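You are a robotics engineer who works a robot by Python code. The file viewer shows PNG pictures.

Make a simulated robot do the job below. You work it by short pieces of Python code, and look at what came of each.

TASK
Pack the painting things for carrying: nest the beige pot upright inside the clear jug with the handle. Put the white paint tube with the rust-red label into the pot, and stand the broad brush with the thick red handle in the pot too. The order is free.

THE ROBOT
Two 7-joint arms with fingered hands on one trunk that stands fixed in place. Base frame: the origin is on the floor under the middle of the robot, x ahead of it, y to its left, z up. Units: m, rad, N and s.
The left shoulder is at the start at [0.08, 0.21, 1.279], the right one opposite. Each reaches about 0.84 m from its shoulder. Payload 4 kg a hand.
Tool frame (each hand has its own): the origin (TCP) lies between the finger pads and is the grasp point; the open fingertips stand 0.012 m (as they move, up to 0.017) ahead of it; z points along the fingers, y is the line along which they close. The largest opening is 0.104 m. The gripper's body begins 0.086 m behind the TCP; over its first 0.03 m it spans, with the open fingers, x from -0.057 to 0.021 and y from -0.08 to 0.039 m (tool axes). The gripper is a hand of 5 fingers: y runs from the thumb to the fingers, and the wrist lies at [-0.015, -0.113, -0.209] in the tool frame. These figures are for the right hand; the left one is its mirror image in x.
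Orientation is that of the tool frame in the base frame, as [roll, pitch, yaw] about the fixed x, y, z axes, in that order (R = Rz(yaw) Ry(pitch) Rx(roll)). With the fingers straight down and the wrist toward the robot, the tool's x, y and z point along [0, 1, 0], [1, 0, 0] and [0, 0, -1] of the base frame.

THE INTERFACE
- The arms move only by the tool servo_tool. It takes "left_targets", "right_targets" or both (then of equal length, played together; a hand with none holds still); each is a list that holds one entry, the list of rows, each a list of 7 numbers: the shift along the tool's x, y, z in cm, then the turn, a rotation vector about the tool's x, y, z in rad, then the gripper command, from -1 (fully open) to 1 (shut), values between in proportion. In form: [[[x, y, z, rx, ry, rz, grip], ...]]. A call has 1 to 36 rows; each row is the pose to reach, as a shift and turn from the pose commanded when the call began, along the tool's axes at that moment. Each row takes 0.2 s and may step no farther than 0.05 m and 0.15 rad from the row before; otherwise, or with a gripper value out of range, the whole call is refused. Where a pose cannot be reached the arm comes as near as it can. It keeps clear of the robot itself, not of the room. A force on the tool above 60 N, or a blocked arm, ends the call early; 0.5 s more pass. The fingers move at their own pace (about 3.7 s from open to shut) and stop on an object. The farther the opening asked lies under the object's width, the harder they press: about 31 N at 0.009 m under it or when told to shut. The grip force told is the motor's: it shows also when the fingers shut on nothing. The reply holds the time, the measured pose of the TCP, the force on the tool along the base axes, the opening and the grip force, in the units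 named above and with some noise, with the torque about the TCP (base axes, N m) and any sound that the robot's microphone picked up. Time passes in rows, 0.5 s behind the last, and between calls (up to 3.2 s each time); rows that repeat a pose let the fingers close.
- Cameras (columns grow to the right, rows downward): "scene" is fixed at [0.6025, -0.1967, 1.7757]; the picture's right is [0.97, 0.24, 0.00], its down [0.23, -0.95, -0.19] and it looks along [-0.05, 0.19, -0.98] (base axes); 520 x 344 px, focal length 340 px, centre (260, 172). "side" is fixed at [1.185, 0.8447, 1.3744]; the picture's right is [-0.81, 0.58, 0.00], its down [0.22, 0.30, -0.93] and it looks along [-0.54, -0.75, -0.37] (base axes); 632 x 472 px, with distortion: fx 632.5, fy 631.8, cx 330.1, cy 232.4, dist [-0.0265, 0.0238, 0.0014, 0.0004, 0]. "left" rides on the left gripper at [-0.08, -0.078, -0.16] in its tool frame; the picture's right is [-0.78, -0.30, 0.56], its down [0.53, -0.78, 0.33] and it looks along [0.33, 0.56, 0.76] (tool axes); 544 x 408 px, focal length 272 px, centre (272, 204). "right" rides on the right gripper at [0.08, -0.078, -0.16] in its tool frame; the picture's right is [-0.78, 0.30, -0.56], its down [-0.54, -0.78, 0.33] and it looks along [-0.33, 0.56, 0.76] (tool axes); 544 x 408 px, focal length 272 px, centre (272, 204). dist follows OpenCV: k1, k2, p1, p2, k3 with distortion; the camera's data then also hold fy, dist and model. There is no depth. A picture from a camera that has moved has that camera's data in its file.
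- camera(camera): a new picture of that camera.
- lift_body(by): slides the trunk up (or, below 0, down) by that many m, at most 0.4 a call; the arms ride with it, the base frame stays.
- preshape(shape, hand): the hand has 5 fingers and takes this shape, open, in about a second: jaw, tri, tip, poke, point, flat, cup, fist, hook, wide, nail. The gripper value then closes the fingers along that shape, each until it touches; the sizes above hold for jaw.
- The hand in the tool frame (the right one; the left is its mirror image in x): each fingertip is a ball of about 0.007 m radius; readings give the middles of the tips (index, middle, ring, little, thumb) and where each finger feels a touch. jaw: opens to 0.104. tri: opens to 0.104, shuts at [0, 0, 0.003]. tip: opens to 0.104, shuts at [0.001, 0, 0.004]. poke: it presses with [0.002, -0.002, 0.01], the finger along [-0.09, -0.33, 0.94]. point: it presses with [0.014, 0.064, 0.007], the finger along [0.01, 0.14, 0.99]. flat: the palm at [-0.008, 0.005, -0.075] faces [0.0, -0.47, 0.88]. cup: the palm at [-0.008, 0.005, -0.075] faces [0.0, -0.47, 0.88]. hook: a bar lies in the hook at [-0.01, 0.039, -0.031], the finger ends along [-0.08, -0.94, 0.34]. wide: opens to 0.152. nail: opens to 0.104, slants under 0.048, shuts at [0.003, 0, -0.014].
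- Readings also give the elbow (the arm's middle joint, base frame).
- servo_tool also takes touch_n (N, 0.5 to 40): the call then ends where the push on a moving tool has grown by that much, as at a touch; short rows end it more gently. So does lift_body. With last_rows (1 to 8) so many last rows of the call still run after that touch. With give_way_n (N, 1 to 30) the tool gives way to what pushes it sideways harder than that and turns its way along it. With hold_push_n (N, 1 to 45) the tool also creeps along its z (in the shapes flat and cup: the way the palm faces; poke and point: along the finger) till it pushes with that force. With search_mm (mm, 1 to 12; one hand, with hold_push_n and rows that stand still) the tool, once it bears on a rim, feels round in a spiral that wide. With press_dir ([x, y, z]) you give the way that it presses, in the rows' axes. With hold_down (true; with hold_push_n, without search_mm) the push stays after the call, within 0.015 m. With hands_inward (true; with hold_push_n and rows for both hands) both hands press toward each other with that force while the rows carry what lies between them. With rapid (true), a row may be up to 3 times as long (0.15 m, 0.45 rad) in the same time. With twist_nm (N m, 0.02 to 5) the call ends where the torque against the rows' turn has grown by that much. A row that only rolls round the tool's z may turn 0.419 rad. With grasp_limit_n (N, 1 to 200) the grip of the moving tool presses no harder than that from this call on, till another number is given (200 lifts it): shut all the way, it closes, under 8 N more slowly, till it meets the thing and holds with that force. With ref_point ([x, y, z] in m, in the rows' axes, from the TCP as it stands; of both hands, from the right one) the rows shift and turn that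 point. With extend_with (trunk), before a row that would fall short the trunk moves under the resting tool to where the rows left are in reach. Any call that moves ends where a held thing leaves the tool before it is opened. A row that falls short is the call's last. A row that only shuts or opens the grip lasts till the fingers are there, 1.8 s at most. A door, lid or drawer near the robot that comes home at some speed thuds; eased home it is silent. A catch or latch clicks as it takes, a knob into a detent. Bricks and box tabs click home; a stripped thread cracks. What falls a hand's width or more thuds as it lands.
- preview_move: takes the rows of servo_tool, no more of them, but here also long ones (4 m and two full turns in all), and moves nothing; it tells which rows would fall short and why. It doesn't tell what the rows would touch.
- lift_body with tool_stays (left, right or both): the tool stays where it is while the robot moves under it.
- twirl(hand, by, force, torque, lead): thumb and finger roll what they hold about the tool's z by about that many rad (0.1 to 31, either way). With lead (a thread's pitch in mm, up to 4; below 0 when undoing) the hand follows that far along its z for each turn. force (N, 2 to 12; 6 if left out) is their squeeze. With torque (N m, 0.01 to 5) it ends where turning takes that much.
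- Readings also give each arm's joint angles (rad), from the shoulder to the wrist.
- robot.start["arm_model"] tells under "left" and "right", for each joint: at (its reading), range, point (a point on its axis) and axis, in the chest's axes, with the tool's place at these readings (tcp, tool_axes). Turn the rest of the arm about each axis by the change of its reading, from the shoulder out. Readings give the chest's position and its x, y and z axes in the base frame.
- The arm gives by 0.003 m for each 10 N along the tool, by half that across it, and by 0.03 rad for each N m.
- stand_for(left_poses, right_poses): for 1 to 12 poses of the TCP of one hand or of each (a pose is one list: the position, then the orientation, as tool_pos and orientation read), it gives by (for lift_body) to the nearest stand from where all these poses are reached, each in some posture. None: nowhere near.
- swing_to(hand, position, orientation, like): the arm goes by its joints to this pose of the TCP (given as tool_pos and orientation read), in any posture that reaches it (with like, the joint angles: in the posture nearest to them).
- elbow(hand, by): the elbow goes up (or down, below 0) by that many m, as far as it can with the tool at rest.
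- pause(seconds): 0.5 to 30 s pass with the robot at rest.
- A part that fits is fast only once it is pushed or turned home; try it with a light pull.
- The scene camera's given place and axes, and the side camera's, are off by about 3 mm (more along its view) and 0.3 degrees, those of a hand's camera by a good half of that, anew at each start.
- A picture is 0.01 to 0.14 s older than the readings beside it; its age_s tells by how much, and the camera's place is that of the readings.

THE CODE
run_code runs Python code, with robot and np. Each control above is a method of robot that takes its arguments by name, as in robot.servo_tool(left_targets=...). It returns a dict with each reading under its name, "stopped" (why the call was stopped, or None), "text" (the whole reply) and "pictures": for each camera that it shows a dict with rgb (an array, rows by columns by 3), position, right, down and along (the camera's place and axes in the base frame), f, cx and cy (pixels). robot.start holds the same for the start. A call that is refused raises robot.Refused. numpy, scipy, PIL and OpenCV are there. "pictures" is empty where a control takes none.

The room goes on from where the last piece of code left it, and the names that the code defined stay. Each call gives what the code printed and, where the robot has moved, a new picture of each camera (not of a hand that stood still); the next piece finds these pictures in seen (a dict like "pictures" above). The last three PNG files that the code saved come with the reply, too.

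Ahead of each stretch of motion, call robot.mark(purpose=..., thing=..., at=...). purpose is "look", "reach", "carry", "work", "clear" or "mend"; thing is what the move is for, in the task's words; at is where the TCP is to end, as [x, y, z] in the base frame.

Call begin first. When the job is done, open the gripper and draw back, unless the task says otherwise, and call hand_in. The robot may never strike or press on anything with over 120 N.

Request:
begin()

```text
The code runs in /workdir/runs/start0.
time_s: 0.0
left_tool_pos: [0.5237, 0.1692, 1.1865]
left_orientation: [-3.139, -0.002, 1.57]
left_wrist_force: [0.4, -0.2, -0.2]
left_ft_torque: [-0.02, -0.01, 0.0]
left_width: 0.1035
left_gripper_force: 0.0
left_shape: jaw
left_fingertips: [[-0.0057, 0.0585, 0.0026], [0.0115, 0.0586, 0.0034], [0.0282, 0.0607, -0.0009], [0.0431, 0.0572, -0.0193], [0.0002, -0.0597, 0.0023]]
left_joint angles: [-0.524, 1.143, 0.553, 1.773, -0.62, -2.016, -0.415]
left_elbow: [0.3032, 0.0668, 1.1381]
right_tool_pos: [0.4995, -0.3257, 1.1845]
right_orientation: [-3.14, 0.0, 1.571]
right_wrist_force: [0.3, -0.2, -0.5]
right_ft_torque: [0.01, 0.0, 0.0]
right_width: 0.104
right_gripper_force: 0.1
right_shape: jaw
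right_fingertips: [[0.0061, 0.0579, 0.0032], [-0.0113, 0.0597, 0.0052], [-0.0276, 0.0591, 0.0005], [-0.0428, 0.0569, -0.0192], [-0.0004, -0.0591, 0.0024]]
right_joint angles: [0.808, 1.114, -0.501, 1.772, 0.768, -1.979, 0.195]
right_elbow: [0.2521, -0.4083, 1.1326]
trunk travel left (down, up): [-0.654, 0.186]
chest position: [0.0035, -0.0002, 1.2789]
chest axes: [[1.0, 0.0002, -0.0028], [-0.0002, 1.0, 0.001], [0.0028, -0.001, 1.0]]
at 0 s; pictures: scene, right, left, side
```

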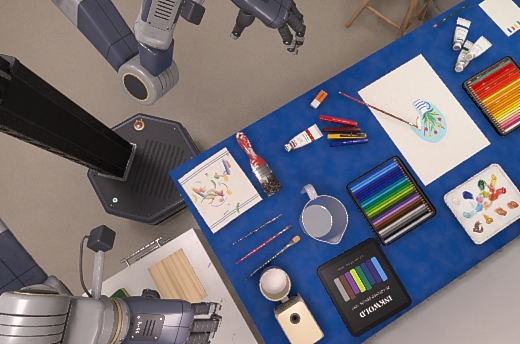

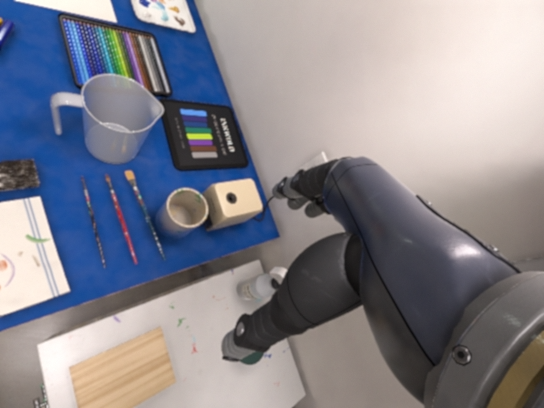

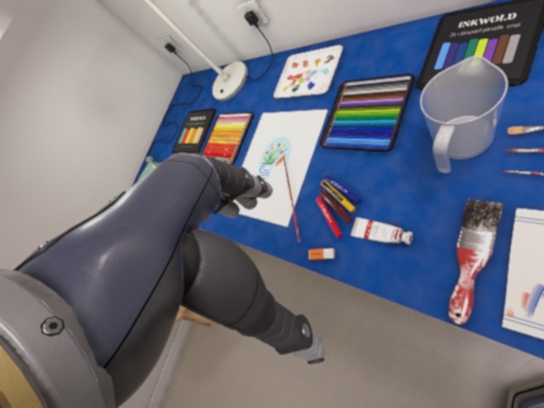

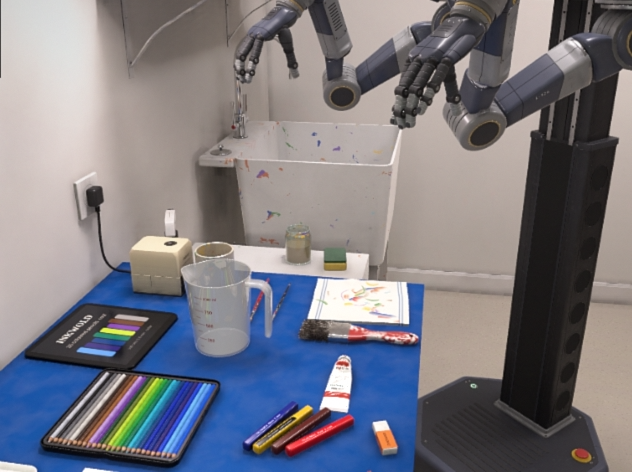

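```python
from PIL import Image
import cv2, json
S=robot.start
print(S.keys())
for k,p in S['pictures'].items():
    print(k,{a:(b if a!='rgb' else b.shape) for a,b in p.items()})
print(S['arm_model'])
def crop(p,box,sc,name):
    im=Image.fromarray(np.asarray(p['rgb']).astype(np.uint8)).crop(box)
    im=im.resize((im.width*sc,im.height*sc),Image.BICUBIC); im.save(name)
P0=S['pictures']
crop(P0['scene'],(200,100,380,344),5,'a.png')
crop(P0['side'],(120,210,440,440),4,'b.png')
crop(P0['right'],(0,50,280,290),4,'c.png')
```

```text
dict_keys(['stopped', 'text', 'time_s', 'left_tool_pos', 'left_orientation', 'left_wrist_force', 'left_ft_torque', 'left_width', 'left_gripper_force', 'left_shape', 'left_fingertips', 'left_joint angles', 'left_elbow', 'right_tool_pos', 'right_orientation', 'right_wrist_force', 'right_ft_torque', 'right_width', 'right_gripper_force', 'right_shape', 'right_fingertips', 'right_joint angles', 'right_elbow', 'trunk travel left (down, up)', 'chest position', 'chest axes', 'pictures', 'arm_model'])
scene {'position': array([ 0.6025, -0.1967,  1.7757]), 'right': array([0.9715, 0.2369, 0.    ]), 'down': array([ 0.2324, -0.953 , -0.1944]), 'along': array([-0.0461,  0.1889, -0.9809]), 'f': 339.7, 'cx': 260.0, 'cy': 172.0, 'age_s': 0.043, 'rgb': (344, 520, 3)}
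right {'position': array([ 0.4227, -0.2455,  1.3443]), 'right': array([ 0.2964, -0.7767,  0.5558]), 'down': array([-0.7768, -0.5346, -0.333 ]), 'along': array([ 0.5558, -0.333 , -0.7618]), 'f': 272.5, 'cx': 272.0, 'cy': 204.0, 'age_s': 0.033, 'rgb': (408, 544, 3)}
left {'position': array([0.4462, 0.0886, 1.3455]), 'right': array([-0.2977, -0.775 , -0.5575]), 'down': array([-0.7766,  0.5362, -0.3307]), 'along': array([ 0.5552,  0.3344, -0.7615]), 'f': 272.5, 'cx': 272.0, 'cy': 204.0, 'age_s': 0.031, 'rgb': (408, 544, 3)}
side {'position': array([1.185 , 0.8447, 1.3744]), 'right': array([-0.8132,  0.5819,  0.    ]), 'down': array([ 0.2173,  0.3037, -0.9276]), 'along': array([-0.5398, -0.7544, -0.3735]), 'f': 632.5, 'cx': 330.1, 'cy': 232.4, 'fy': 631.8, 'dist': array([-0.0265,  0.0238,  0.0014,  0.0004,  0.    ]), 'model': 'radial', 'age_s': 0.019, 'rgb': (472, 632, 3)}
{'left': {'at': [-0.52342, 1.14249, 0.55327, 1.77273, -0.61924, -2.01586, -0.41504], 'range': [[-1.8675, 1.8675], [-1.15192, 2.16421], [-2.56563, 2.56563], [0.03491, 2.56563], [-2.86234, 2.86234], [-2.00713, 2.00713], [-3.00197, 3.00197]], 'point': [[0.0762, 0.2114, 0.0701], [0.0764, 0.2113, 0.0001], [0.1474, 0.1703, -0.037], [0.3018, 0.0692, -0.1392], [0.3221, 0.112, -0.0534], [0.4031, 0.1864, 0.1184], [0.4455, 0.1864, 0.0627]], 'axis': [[-0.0028, 0.001, 1.0], [-0.4999, -0.8661, -0.0005], [-0.789, 0.4551, 0.4127], [-0.2376, -0.8455, 0.4782], [-0.3968, -0.3649, -0.8423], [0.3211, -0.9148, 0.2451], [-0.6054, 0.0008, 0.796]], 'slides': [False, False, False, False, False, False, False], 'tcp': [0.5175, 0.1712, -0.0903], 'tool_axes': [[-0.0001, 1.0, -0.0011], [1.0, 0.0001, 0.0044], [0.0044, -0.0011, -1.0]]}, 'right': {'at': [0.80861, 1.11352, -0.50021, 1.77099, 0.76829, -1.97868, 0.19618], 'range': [[-1.8675, 1.8675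], [-1.15192, 2.16421], [-2.56563, 2.56563], [0.03491, 2.56563], [-2.86234, 2.86234], [-2.00713, 2.00713], [-3.00197, 3.00197]], 'point': [[0.0762, -0.2086, 0.0705], [0.0764, -0.2087, 0.0005], [0.1323, -0.2671, -0.039], [0.2504, -0.4046, -0.147], [0.2815, -0.3748, -0.0589], [0.3788, -0.3381, 0.1166], [0.4211, -0.3381, 0.0609]], 'axis': [[0.0028, -0.001, -1.0], [-0.7233, -0.6905, -0.0013], [0.6208, -0.6495, -0.4391], [-0.4897, -0.7586, 0.4298], [0.4766, 0.1799, 0.8605], [0.1553, -0.9807, 0.119], [0.6053, -0.0007, -0.796]], 'slides': [False, False, False, False, False, False, False], 'tcp': [0.4931, -0.3233, -0.0921], 'tool_axes': [[-0.0001, 1.0, -0.001], [1.0, 0.0001, 0.0044], [0.0044, -0.001, -1.0]]}}
at 0 s; pictures: a.png, b.png, c.png
```

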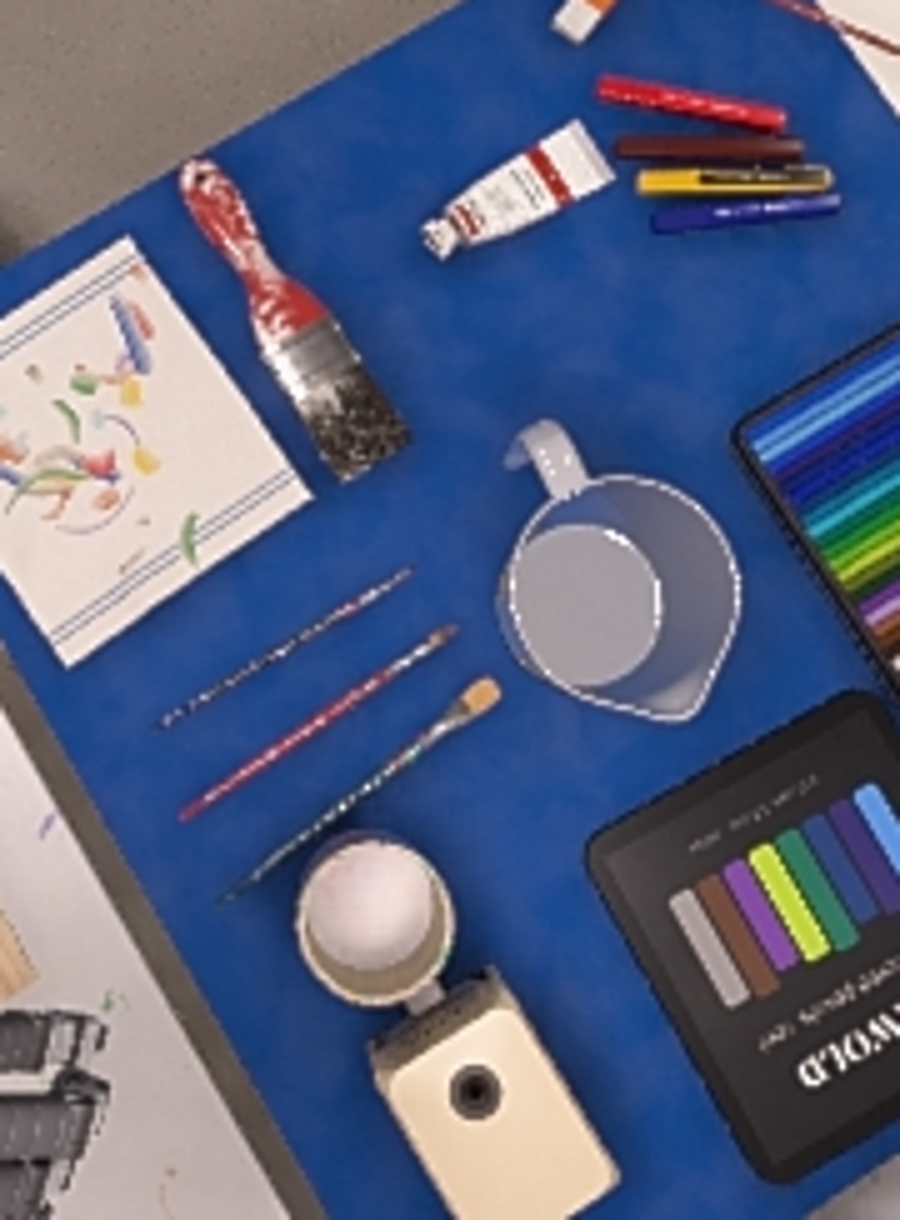

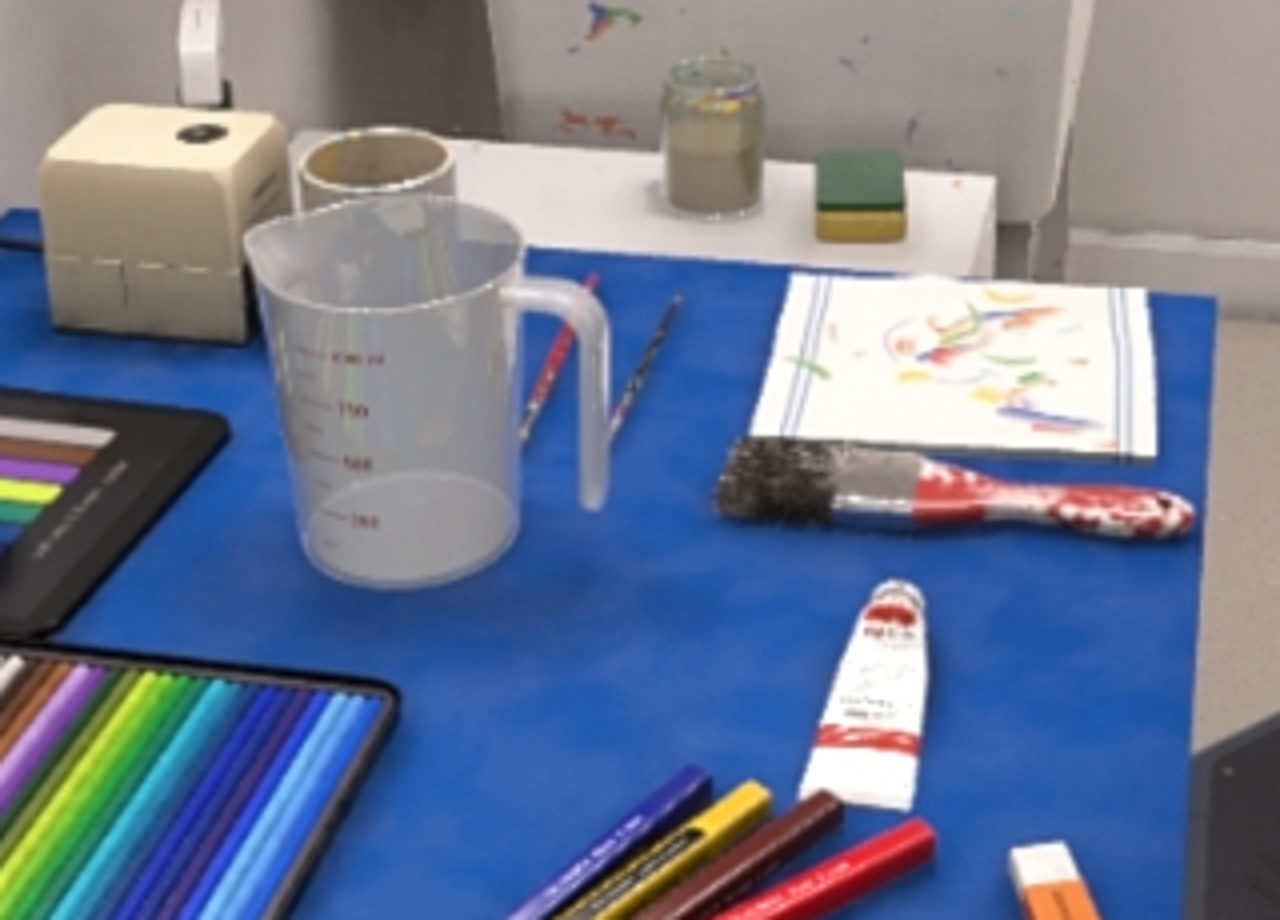

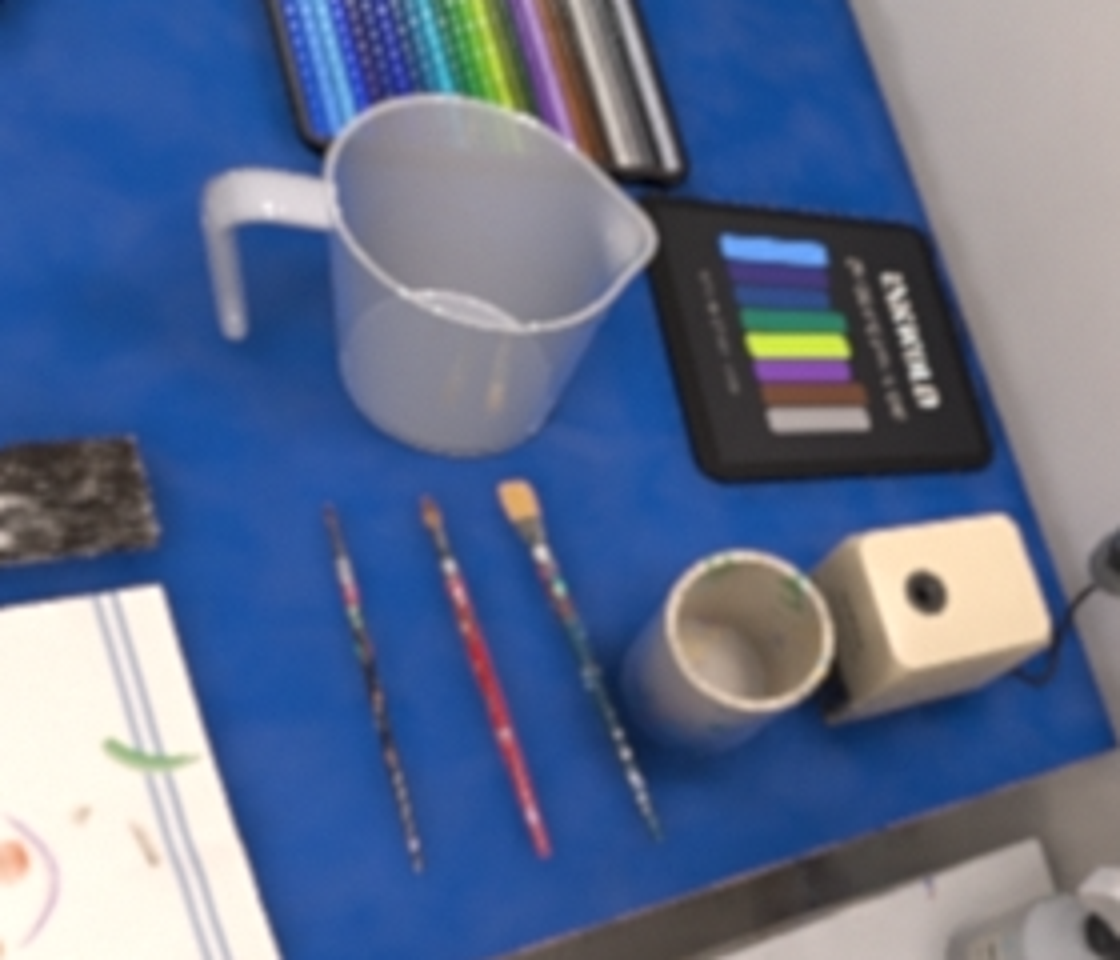

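```python
from scipy.spatial.transform import Rotation as Rot
from scipy.optimize import least_squares
def avgpic(cam,n=6):
    ps=[robot.camera(camera=cam)['pictures'][cam] for _ in range(n)]
    p=dict(ps[-1]); p['rgb']=np.mean([np.asarray(q['rgb'],float) for q in ps],0).round().astype(np.uint8)
    for k in('position','right','down','along'): p[k]=np.mean([q[k] for q in ps],0)
    return p
A={c:avgpic(c) for c in ['scene','side','left','right']}
def KD(p):
    return np.array([[p['f'],0,p['cx']],[0,p.get('fy',p['f']),p['cy']],[0,0,1.]]),np.array(p.get('dist',np.zeros(5)),float)
def Rc(p):
    R=np.array([p['right'],p['down'],p['along']],float); u,s,v=np.linalg.svd(R); return u@v
def ray(p,uv):
    K,D=KD(p); x=cv2.undistortPoints(np.array([[uv]],float),K,D)[0,0]
    d=Rc(p).T@np.array([x[0],x[1],1]); return np.array(p['position'],float),d/np.linalg.norm(d)
def proj(p,X):
    K,D=KD(p); X=np.atleast_2d(np.array(X,float)); Y=(X-p['position'])@Rc(p).T
    return cv2.projectPoints(Y,np.zeros(3),np.zeros(3),K,D)[0][:,0]
def onz(p,uv,z):
    o,d=ray(p,uv); return o+d*(z-o[2])/d[2]
def tri(obs):
    M=np.zeros((3,3));b=np.zeros(3)
    for p,uv in obs:
        o,d=ray(p,uv);Q=np.eye(3)-np.outer(d,d);M+=Q;b+=Q@o
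    X=np.linalg.solve(M,b)
    return X.round(4),[(proj(p,X)[0]-uv).round(1).tolist() for p,uv in obs]
def gcrop(p,box,sc,name,pts=None,lines=None,step=10):
    im=Image.fromarray(np.asarray(p['rgb']).astype(np.uint8)).crop(box)
    im=np.array(im.resize((im.width*sc,im.height*sc),Image.BICUBIC))
    def T(u,v): return (int(round((u+.5-box[0])*sc)),int(round((v+.5-box[1])*sc)))
    for u in range(-(-box[0]//step)*step,box[2],step):
        x=T(u,0)[0]; cv2.line(im,(x,0),(x,8),(255,255,0),1); cv2.putText(im,str(u),(x-12,20),0,.38,(255,255,0),1)
    for v in range(-(-box[1]//step)*step,box[3],step):
        y=T(0,v)[1]; cv2.line(im,(0,y),(8,y),(255,255,0),1); cv2.putText(im,str(v),(10,y+4),0,.38,(255,255,0),1)
    if pts is not None:
        for uv in proj(p,pts): cv2.circle(im,T(*uv),3,(0,255,0),-1)
    if lines is not None:
        for L in lines:
            uv=proj(p,L)
            for i in range(len(uv)-1): cv2.line(im,T(*uv[i]),T(*uv[i+1]),(0,255,0),1,cv2.LINE_AA)
    Image.fromarray(im).save(name)
print(robot.pause(seconds=0.5)['time_s']) if False else None
gcrop(A['scene'],(225,110,355,250),8,'a.png')
gcrop(A['left'],(300,40,544,340),4,'b.png',step=20)
gcrop(A['scene'],(245,255,335,344),10,'c.png')
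```

```text
at 0 s; pictures: a.png, b.png, c.png
```

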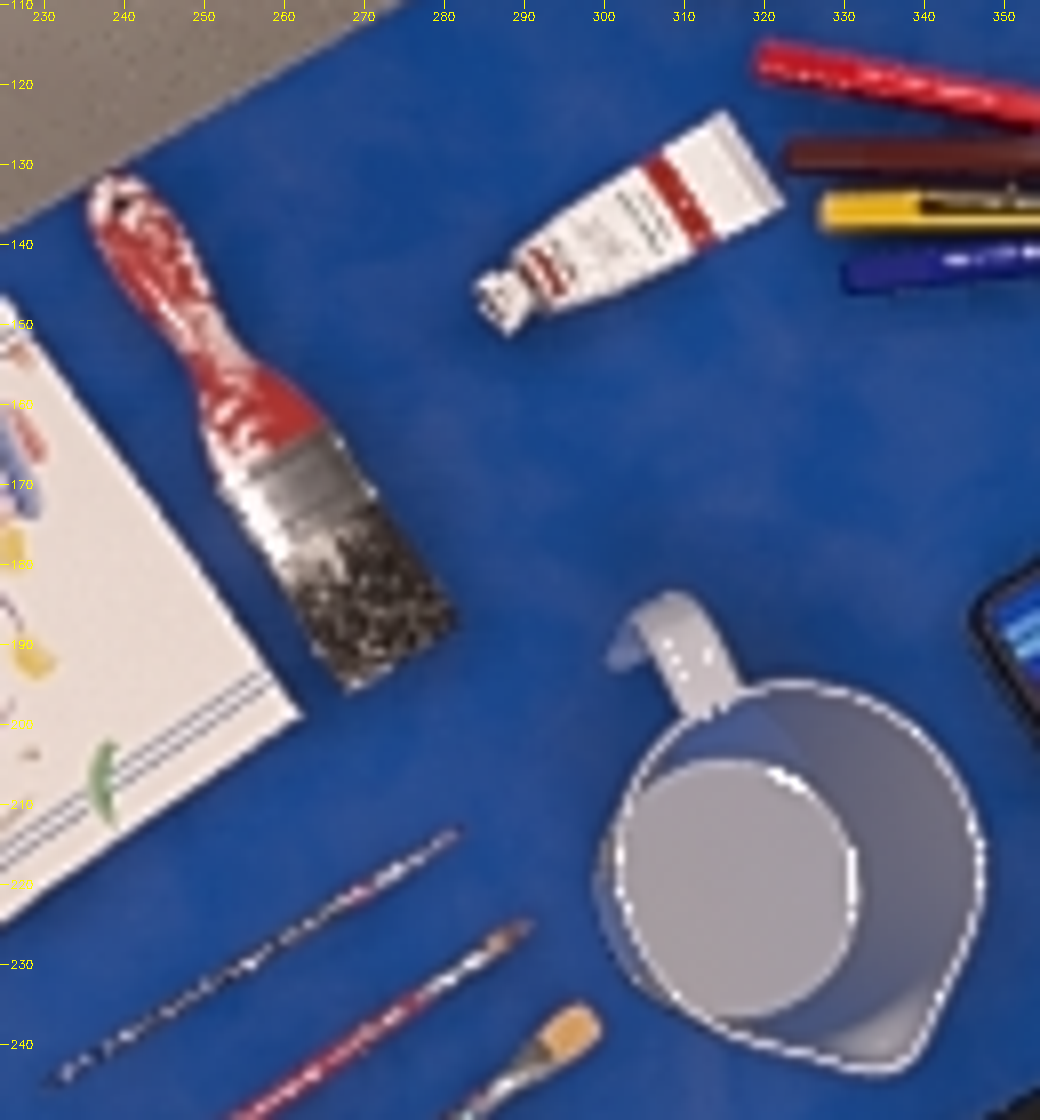

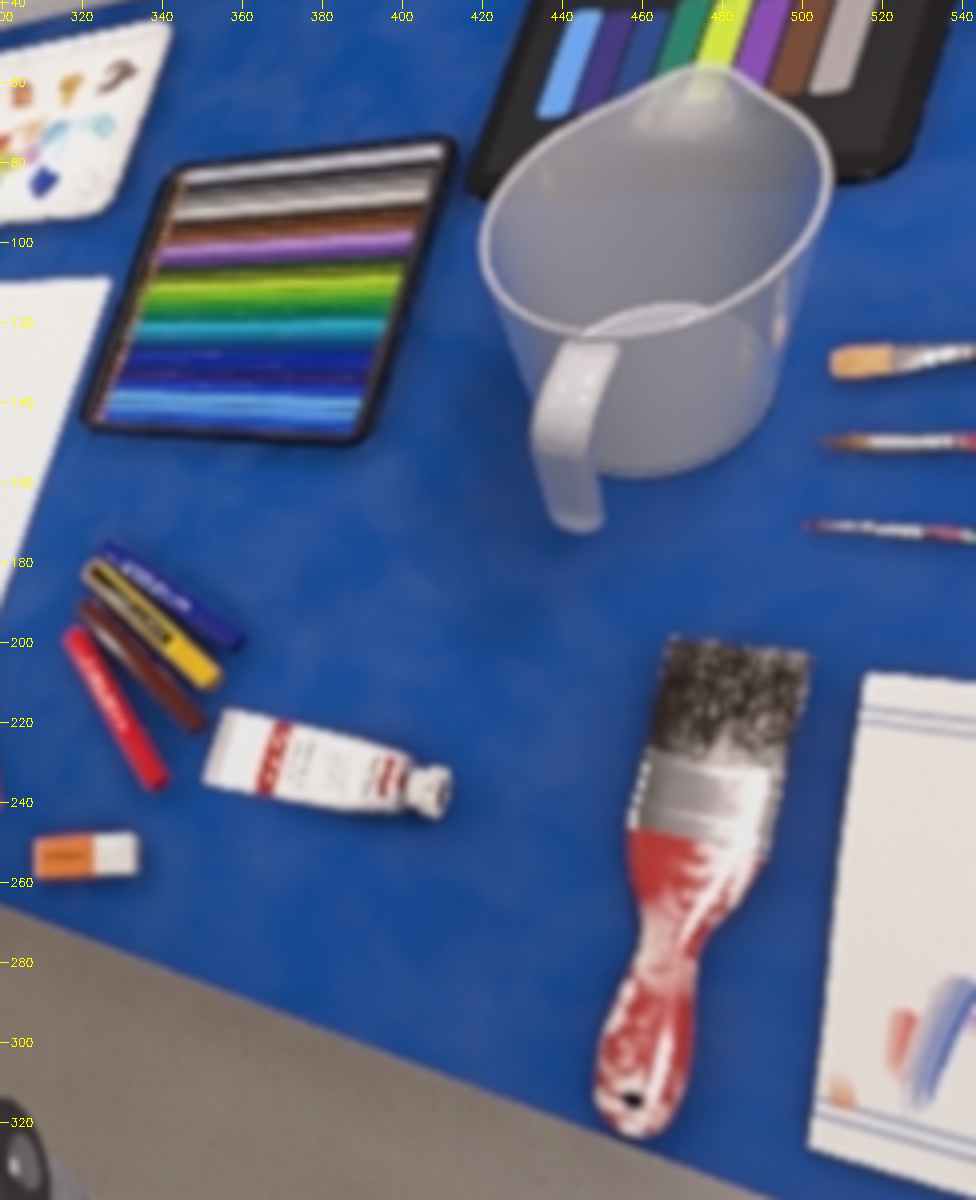

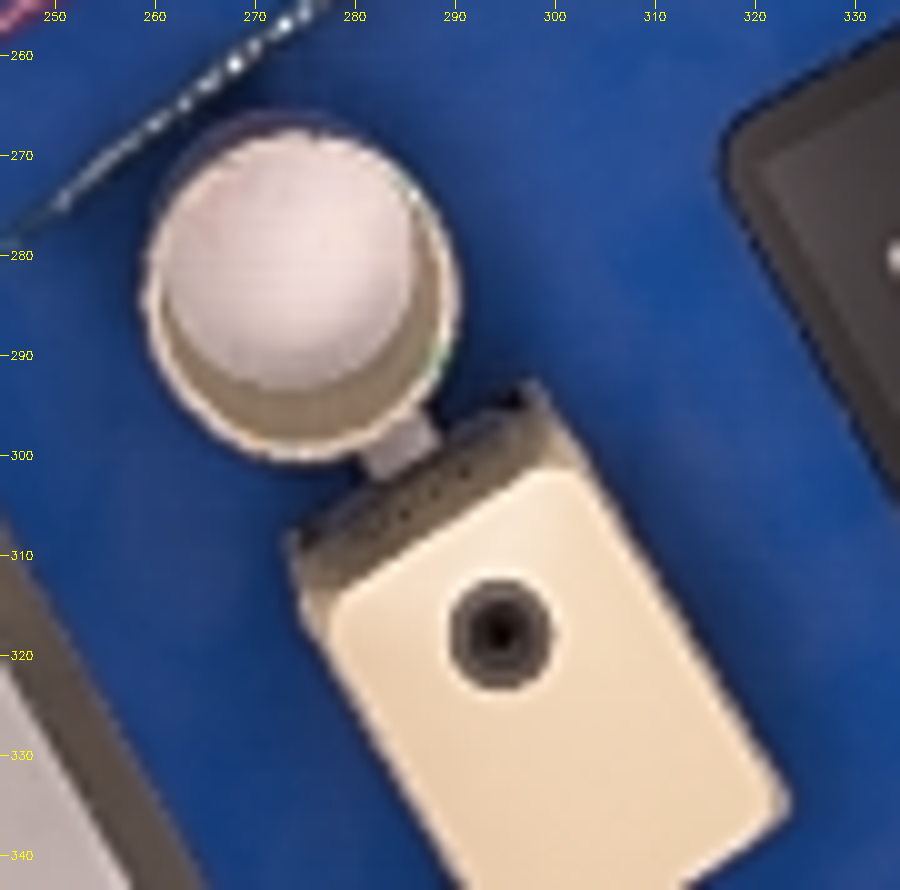

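```python
gcrop(A['side'],(120,225,290,370),7,'a.png')
gcrop(A['right'],(145,165,280,255),9,'b.png')
gcrop(A['side'],(285,300,435,440),8,'c.png')
```

```text
at 0 s; pictures: a.png, b.png, c.png
```

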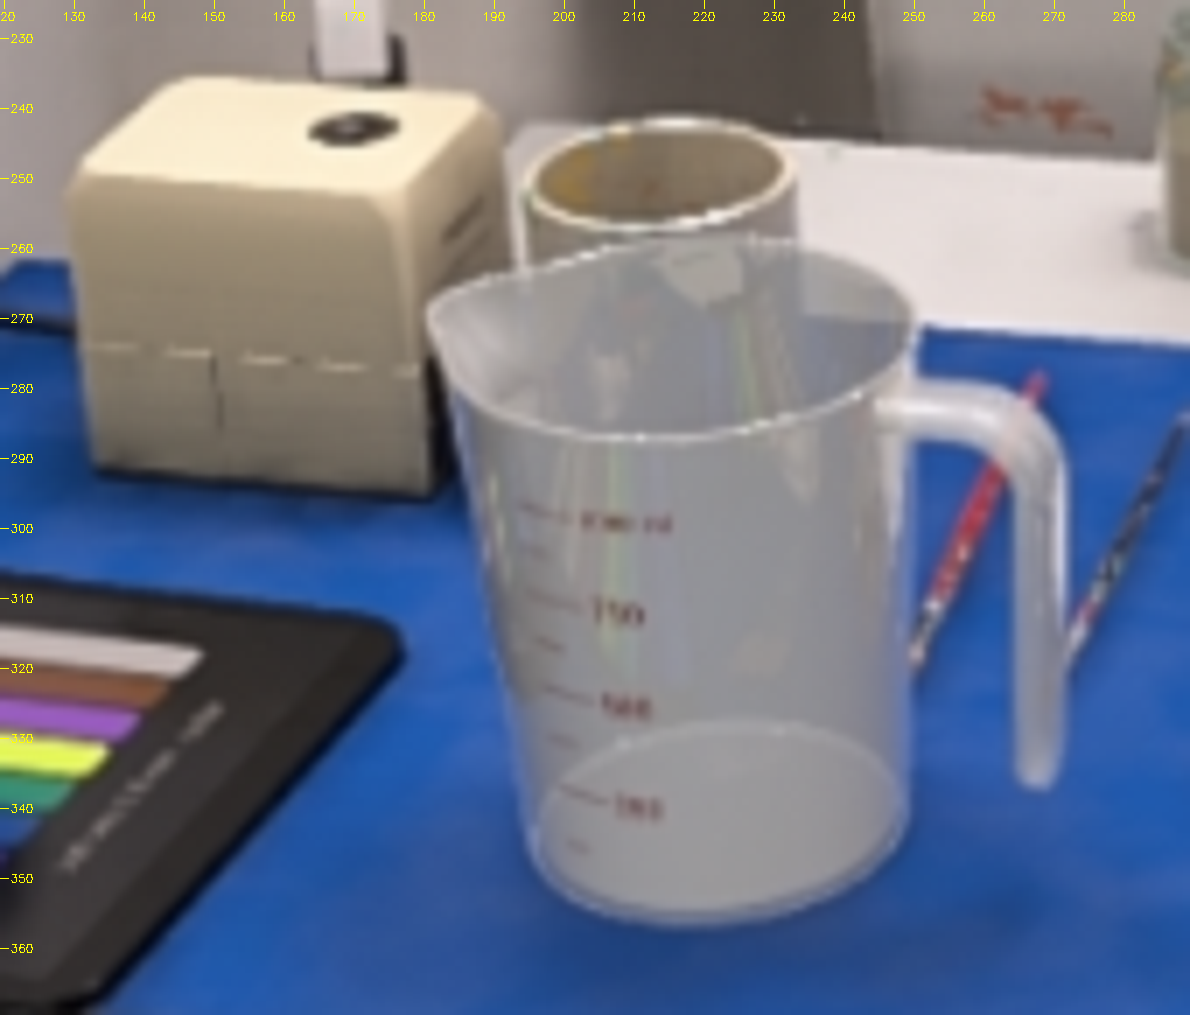

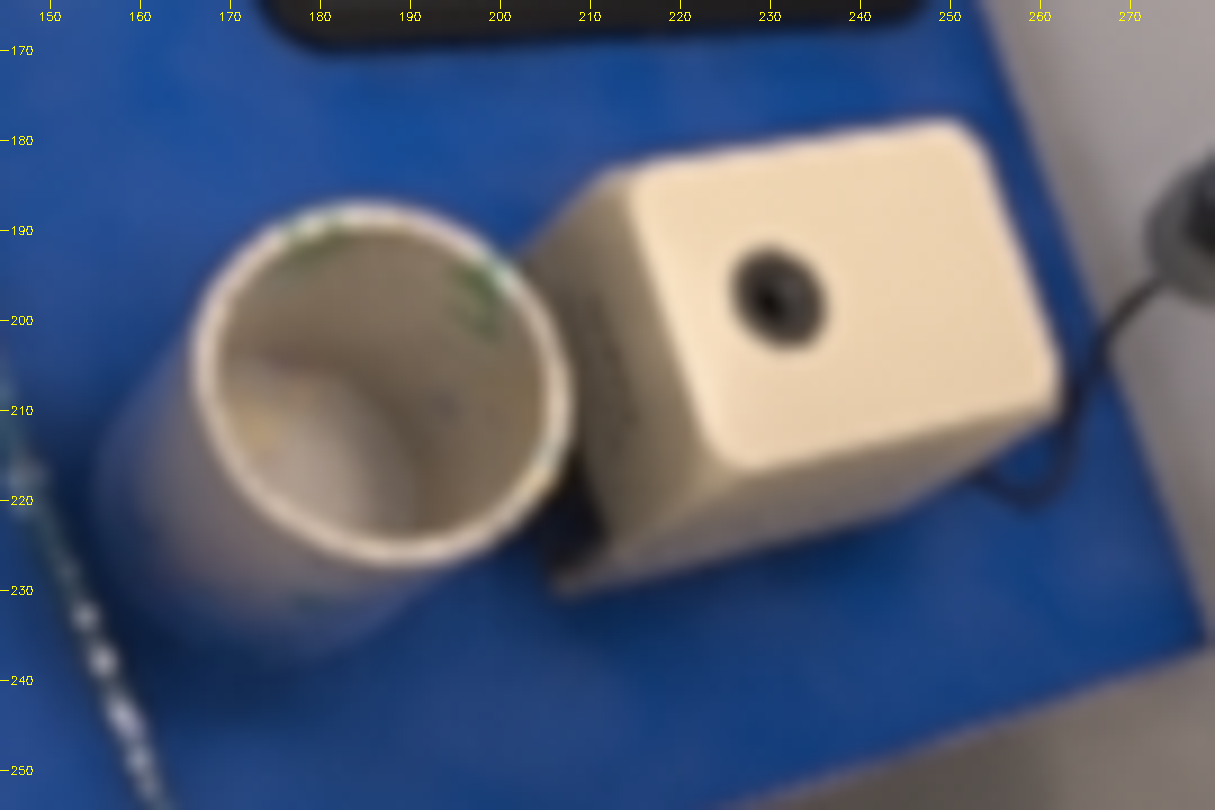

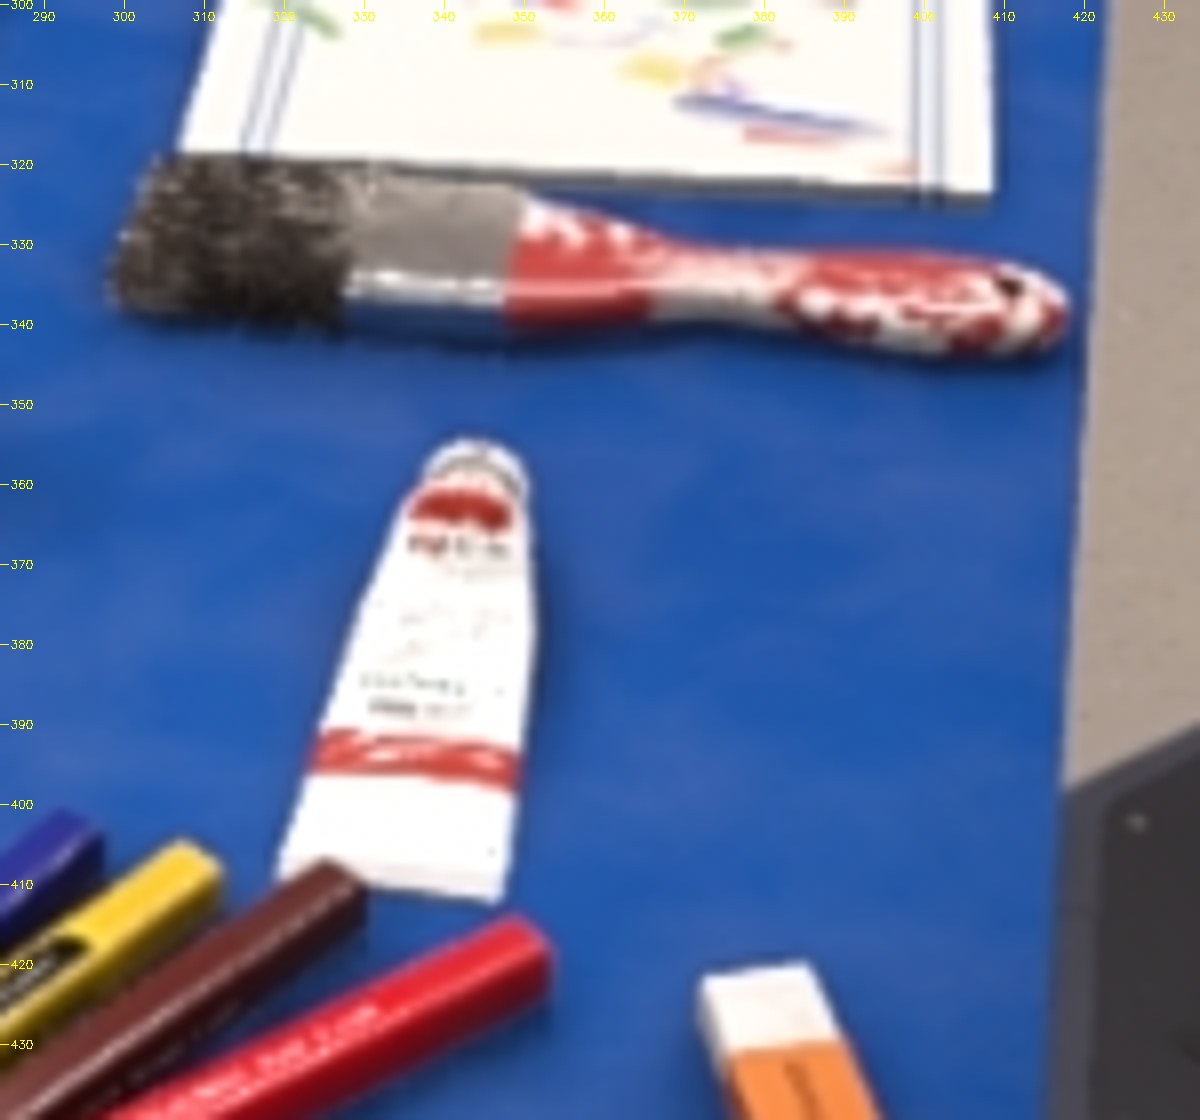

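```python
def U(box,sc): return lambda x,y: np.array([box[0]+x/sc-.5,box[1]+y/sc-.5])
s1=U((225,110),8); l1=U((300,40),4); s2=U((245,255),10); d1=U((120,225),7); r1=U((145,165),9); d2=U((285,300),8); r0=U((0,50),4); d0=U((120,210),4); s0=U((200,100),5)
sc,sd,lf,rt=A['scene'],A['side'],A['left'],A['right']
F={
'hole':[(sc,s1(122,205)),(lf,l1(632,1099)),(sd,d2(1010,288))],
'clothA':[(sc,s1(304,715)),(lf,l1(866,674)),(rt,r0(162,585))],
'clothB':[(sc,s0(130,236)),(lf,l1(809,1146)),(sd,d2(993,191))],
'clothC':[(sc,s0(68,666)),(sd,d0(793,274))],
'tubeT1':[(sc,s1(724,110)),(lf,l1(202,781)),(sd,d2(502,902))],
'tubeT2':[(sc,s1(787,204)),(lf,l1(226,708)),(sd,d2(275,878))],
'sharphole':[(sc,s2(501,634)),(rt,r1(779,298)),(sd,d1(354,129))],
'spout':[(sc,s1(905,1068)),(rt,r0(657,240)),(sd,d1(428,313)),(lf,l1(715,66))],
'ferr1':[(sc,s1(328,425)),(lf,l1(632,828)),(sd,d2(506,296))],
'bris1':[(sc,s1(461,625)),(lf,l1(668,635)),(rt,r0(135,436)),(sd,d2(108,290))],
'bris2':[(sc,s1(346,694)),(lf,l1(812,652)),(rt,r0(160,546)),(sd,d2(158,160))],
'redend':[(sc,s0(181,817)),(rt,r0(545,856)),(sd,d1(1040,373))],
'ochre':[(sc,s1(570,1033)),(lf,l1(862,361)),(rt,r0(518,500))],
'cap':[(sc,s1(488,312)),(lf,l1(449,793))],
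'hend':[(sc,s1(103,180)),(lf,l1(628,1137)),(sd,d2(1069,313))],
}
for k,v in F.items(): print(k,*tri(v))
def circfit(obs,x0):
    def res(x):
        r=[]
        for p,uv in obs:
            t=np.linspace(0,2*np.pi,1440)
            C=np.c_[x[0]+x[3]*np.cos(t),x[1]+x[3]*np.sin(t),x[2]+0*t]
            q=proj(p,C); d=np.linalg.norm(q-uv,axis=1); i=d.argmin(); tg=q[(i+1)%1439]-q[(i-1)%1439]; tg/=np.linalg.norm(tg)
            e=uv-q[i]; r.append(tg[0]*e[1]-tg[1]*e[0])
        return r
    s=least_squares(res,x0,diff_step=1e-4); return s.x.round(4),np.round(s.fun,1)
potobs=[(sc,s2(*a)) for a in [(147,295),(300,458),(455,295),(300,134),(410,190),(195,412),(412,405)]]+[(rt,r1(*a)) for a in [(203,360),(360,213),(562,400),(408,554),(500,275),(265,490),(255,255)]]+[(sd,d1(*a)) for a in [(528,190),(680,122),(793,165),(640,228),(580,140),(740,208)]]
print('pot',*circfit(potobs,[.66,-.35,.88,.04]))
jugobs=[(sc,s1(*a)) for a in [(619,855),(805,682),(982,865),(680,997),(925,735),(655,760)]]+[(lf,l1(*a)) for a in [(485,245),(829,180),(560,333),(720,305),(530,165)]]+[(rt,r0(*a)) for a in [(329,180),(430,96),(530,329),(400,288)]]+[(sd,d1(*a)) for a in [(915,322),(640,438),(720,237),(800,410),(850,258)]]
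print('jug',*circfit(jugobs,[.75,-.15,.92,.06]))
```

```text
hole [0.4648 0.0993 0.7535] [[-0.0, 0.1], [-0.1, -0.6], [0.5, 0.0]]
clothA [ 0.5803 -0.0777  0.7464] [[-0.3, -0.1], [-1.4, -1.3], [-0.6, 0.9]]
clothB [0.4289 0.0541 0.7459] [[-0.3, 0.1], [-0.6, -1.1], [0.5, 0.0]]
clothC [ 0.4628 -0.2113  0.7491] [[0.1, 0.1], [0.3, -0.0]]
tubeT1 [0.6876 0.1978 0.7412] [[0.1, 0.2], [-0.1, -0.1], [0.7, -0.0]]
tubeT2 [0.7196 0.1654 0.7408] [[0.0, 0.2], [-0.2, -0.2], [0.6, 0.0]]
sharphole [ 0.737  -0.3675  0.8479] [[0.6, 0.0], [0.5, 0.1], [0.9, 0.2]]
spout [ 0.798  -0.1607  0.8821] [[-0.5, 0.8], [-0.0, 0.9], [1.2, 0.0], [-2.9, -0.7]]
ferr1 [0.5629 0.0332 0.7527] [[-0.3, -0.2], [-0.1, -1.0], [0.4, 0.3]]
bris1 [ 0.6329 -0.0296  0.7497] [[0.5, -0.1], [-0.7, -0.2], [0.2, 1.3], [0.4, -0.5]]
bris2 [ 0.5947 -0.0673  0.7533] [[-0.1, 0.1], [-0.2, -0.3], [-0.4, 0.0], [-0.0, 0.1]]
redend [ 0.5506 -0.2793  0.7475] [[0.4, 0.1], [0.5, 0.1], [0.7, -0.0]]
ochre [ 0.7047 -0.1688  0.7482] [[-0.1, -0.3], [-0.7, -0.9], [-0.1, 0.8]]
cap [0.6134 0.0909 0.7532] [[-0.2, 0.1], [-0.4, -0.1]]
hend [0.4537 0.109  0.7475] [[-0.2, 0.1], [-0.3, -1.2], [0.9, 0.0]]
pot [ 0.6683 -0.2995  0.8403  0.0397] [ 0.8  0.5 -0.1  0.5 -0.4  0.6 -0.2  0.4  0.2 -0.5 -0.4 -0.8 -0.7  0.1
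  0.7  0.1 -0.5  0.2  0.  -0.4]
jug [ 0.7519 -0.1031  0.8861  0.0584] [ 0.   0.5  0.4 -0.1  0.7 -0.5 -0.6  1.2  1.8  0.5 -2.1 -0.3  1.4 -0.5
 -1.1 -1.3  0.3  0.2 -0.9 -0.4]
at 0 s; pictures: none, as the robot has not moved
```

```python
def circ(c,z,r): 
    t=np.linspace(0,2*np.pi,90); return np.c_[c[0]+r*np.cos(t),c[1]+r*np.sin(t),z+0*t]
jb=[(sc,s1(*a)) for a in [(594,885),(728,758),(859,888),(735,1018)]]+[(sd,d1(*a)) for a in [(528,850),(690,924),(910,805),(820,895)]]+[(lf,l1(*a)) for a in [(640,477),(750,430)]]+[(rt,r0(*a)) for a in [(465,456),(365,415)]]
print(circfit(jb,[.75,-.1,.74,.05]))
gcrop(A['side'],(220,0,500,150),5,'a.png',step=20)
gcrop(A['scene'],(130,270,250,344),9,'b.png')
gcrop(A['right'],(200,130,544,408),3,'c.png',step=20)
```

```text
(array([ 0.7532, -0.1034,  0.7422,  0.0504]), array([ 0.4, -0.2, -0.7, -1. ,  1. ,  0.1, -0.7, -0.8,  1.1,  0.9, -0.9,
       -0.1]))
at 0 s; pictures: a.png, b.png, c.png
```

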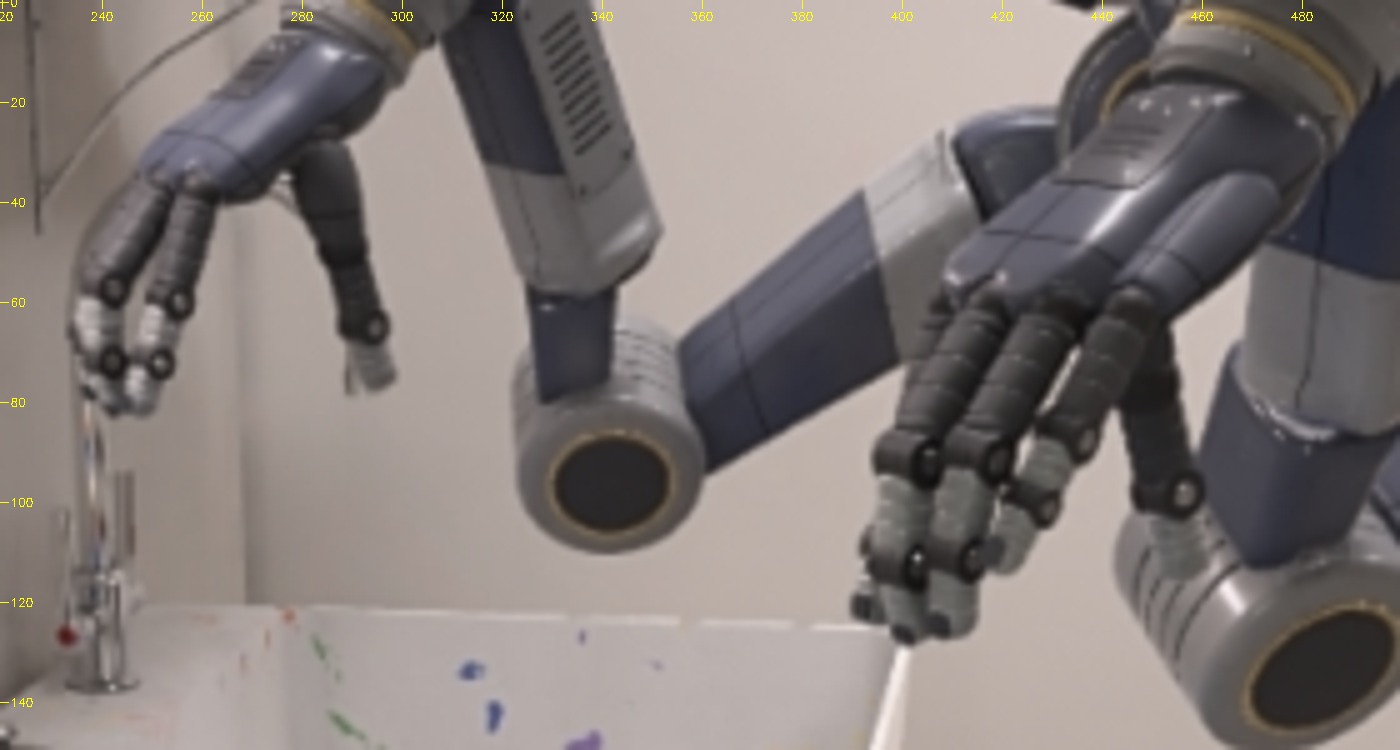

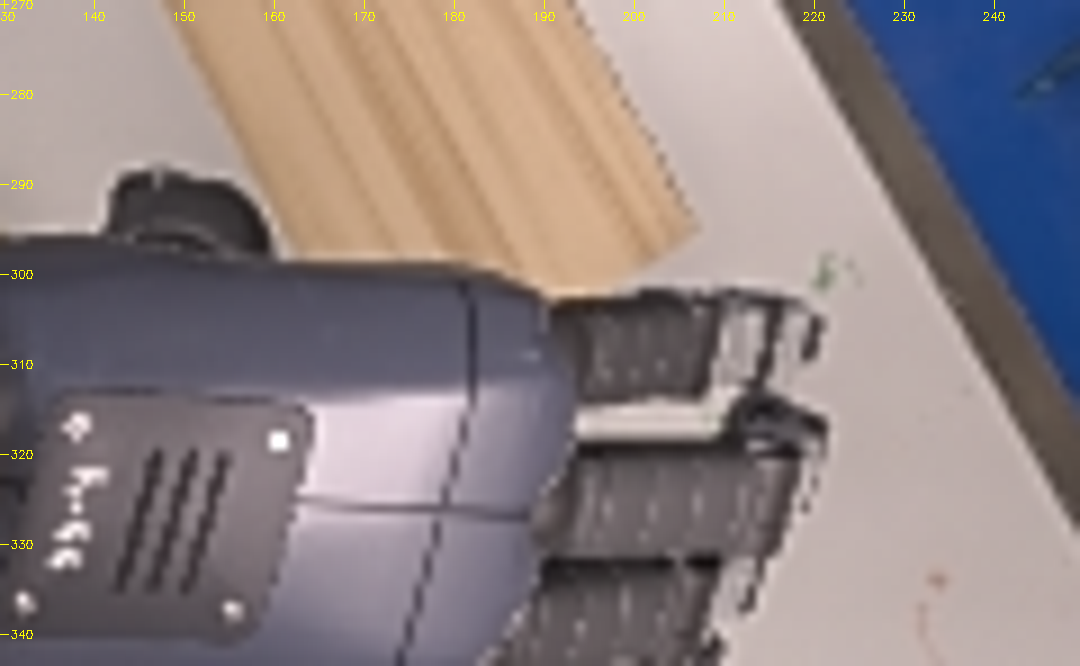

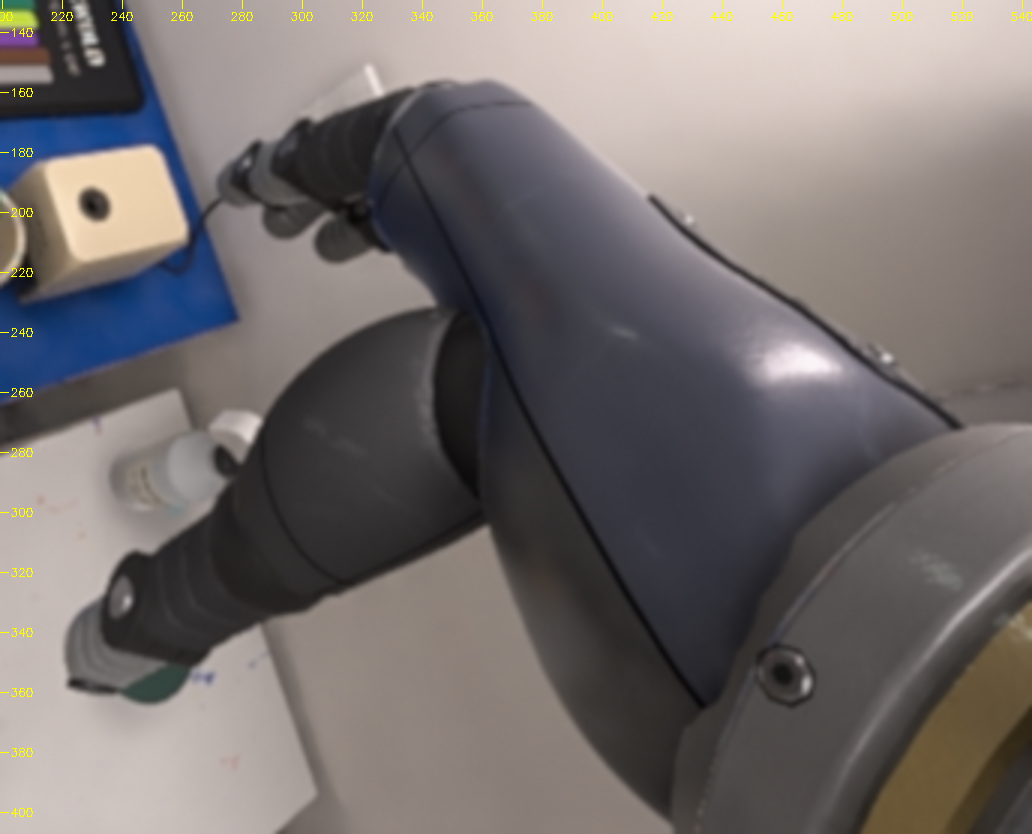

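```python
def pose(r,h): return np.array(r[h+'_tool_pos'],float),Rot.from_euler('xyz',r[h+'_orientation']).as_matrix()
pR,RR=pose(S,'right'); pL,RL=pose(S,'left')
h1=U((220,0),5); h2=U((200,130),3)
def onx(p,uv,P,R,x):
    o,d=ray(p,uv); o=R.T@(o-P); d=R.T@d; return (o+d*(x-o[0])/d[0]).round(4)
for n,a,b in [('iPIP',(180,302),(288,148)),('iDIP',(160,363),(246,163)),('itip',(143,400),(238,186)),('thIP',(376,327),(121,600)),('thtip',(372,375),(105,655)),('thMCP',(345,255),(265,565)),('thbase',(320,165),(420,420)),('iMCP',(197,185),(400,145))]:
    X,e=tri([(sd,h1(*a)),(rt,h2(*b))]); print(n,(RR.T@(X-pR)).round(4),e)
for n,a,x in [('mMCP',(160,180),-.012),('mPIP',(114,289),-.003),('mDIP',(112,362),-.003),('mtip',(115,402),-.011)]: print(n,onx(sd,h1(*a),pR,RR,x))
for n,a,x in [('L mMCP',(985,305),.012),('mPIP',(930,463),.02),('mDIP',(915,567),.019),('mtip',(910,625),.011),('rMCP',(1055,310),.03),('rPIP',(999,459),.037),('rDIP',(972,557),.036),('rtip',(955,620),.028),('lMCP',(1130,310),.047),('lPIP',(1085,440),.052),('lDIP',(1047,508),.051),('ltip',(1008,553),.043),('thIP',(1187,492),.009)]: print(n,onx(sd,h1(*a),pL,RL,x))
AM=S['arm_model']; C0=np.array(S['chest position']); CA=np.array(S['chest axes']).T
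def fk(h,q,dz=0):
    m=AM[h]; R=np.eye(3); t=np.zeros(3); pts=[]
    for i in range(7):
        a=np.array(m['axis'][i]); a/=np.linalg.norm(a); p=np.array(m['point'][i]); pts.append(R@p+t)
        Ri=Rot.from_rotvec(a*(q[i]-m['at'][i])).as_matrix(); t=t+R@(p-Ri@p); R=R@Ri
    c=C0+[0,0,dz]
    return CA@(R@np.array(m['tcp'])+t)+c, CA@R@np.array(m['tool_axes']).T, np.array(pts)@CA.T+c
def ik(h,P,R,q0,dz=0,w=.003):
    rg=np.array(AM[h]['range']); q0=np.clip(q0,rg[:,0]+.011,rg[:,1]-.011)
    def res(q):
        p,r,_=fk(h,q,dz); return np.r_[p-P,.3*Rot.from_matrix(r@R.T).as_rotvec(),w*(q-q0)]
    s=least_squares(res,q0,bounds=(rg[:,0]+.01,rg[:,1]-.01)); return s.x,np.linalg.norm(s.fun[:6])
print(fk('right',S['right_joint angles'])[0],fk('left',S['left_joint angles'])[0])
```

```text
iPIP [ 0.0156  0.0431 -0.0366] [[0.6, 0.6], [2.3, -1.2]]
iDIP [ 0.0135  0.0525 -0.0131] [[0.6, 0.5], [1.8, -0.9]]
itip [0.0066 0.0573 0.0021] [[0.6, 0.5], [1.6, -0.8]]
thIP [ 0.0103 -0.053  -0.02  ] [[0.3, 0.1], [1.1, -0.7]]
thtip [-0.0019 -0.059   0.0021] [[0.6, 0.2], [2.0, -1.3]]
thMCP [ 0.0024 -0.0441 -0.0491] [[0.6, 0.4], [2.6, -1.5]]
thbase [ 0.0097 -0.0286 -0.0861] [[0.7, 0.7], [4.5, -2.1]]
iMCP [ 0.0116  0.0278 -0.077 ] [[2.1, 2.8], [11.6, -6.1]]
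mMCP [-0.012   0.036  -0.0833]
mPIP [-0.003   0.0643 -0.0428]
mDIP [-0.003   0.0669 -0.0139]
mtip [-0.011   0.0622  0.0035]
L mMCP [ 0.012   0.0386 -0.0827]
mPIP [ 0.02    0.0641 -0.0426]
mDIP [ 0.019   0.0672 -0.0139]
mtip [0.011  0.0611 0.0047]
rMCP [ 0.03    0.0292 -0.0824]
rPIP [ 0.037   0.0542 -0.045 ]
rDIP [ 0.036   0.0617 -0.0187]
rtip [0.028  0.0596 0.0005]
lMCP [ 0.047   0.0175 -0.0832]
lPIP [ 0.052   0.0368 -0.0504]
lDIP [ 0.051   0.0488 -0.033 ]
ltip [ 0.043   0.0549 -0.0202]
thIP [ 0.009  -0.0502 -0.0213]
[ 0.4963579  -0.32297005  1.18521915] [0.52063763 0.17103732 1.1875659 ]
at 0 s; pictures: none, as the robot has not moved
```

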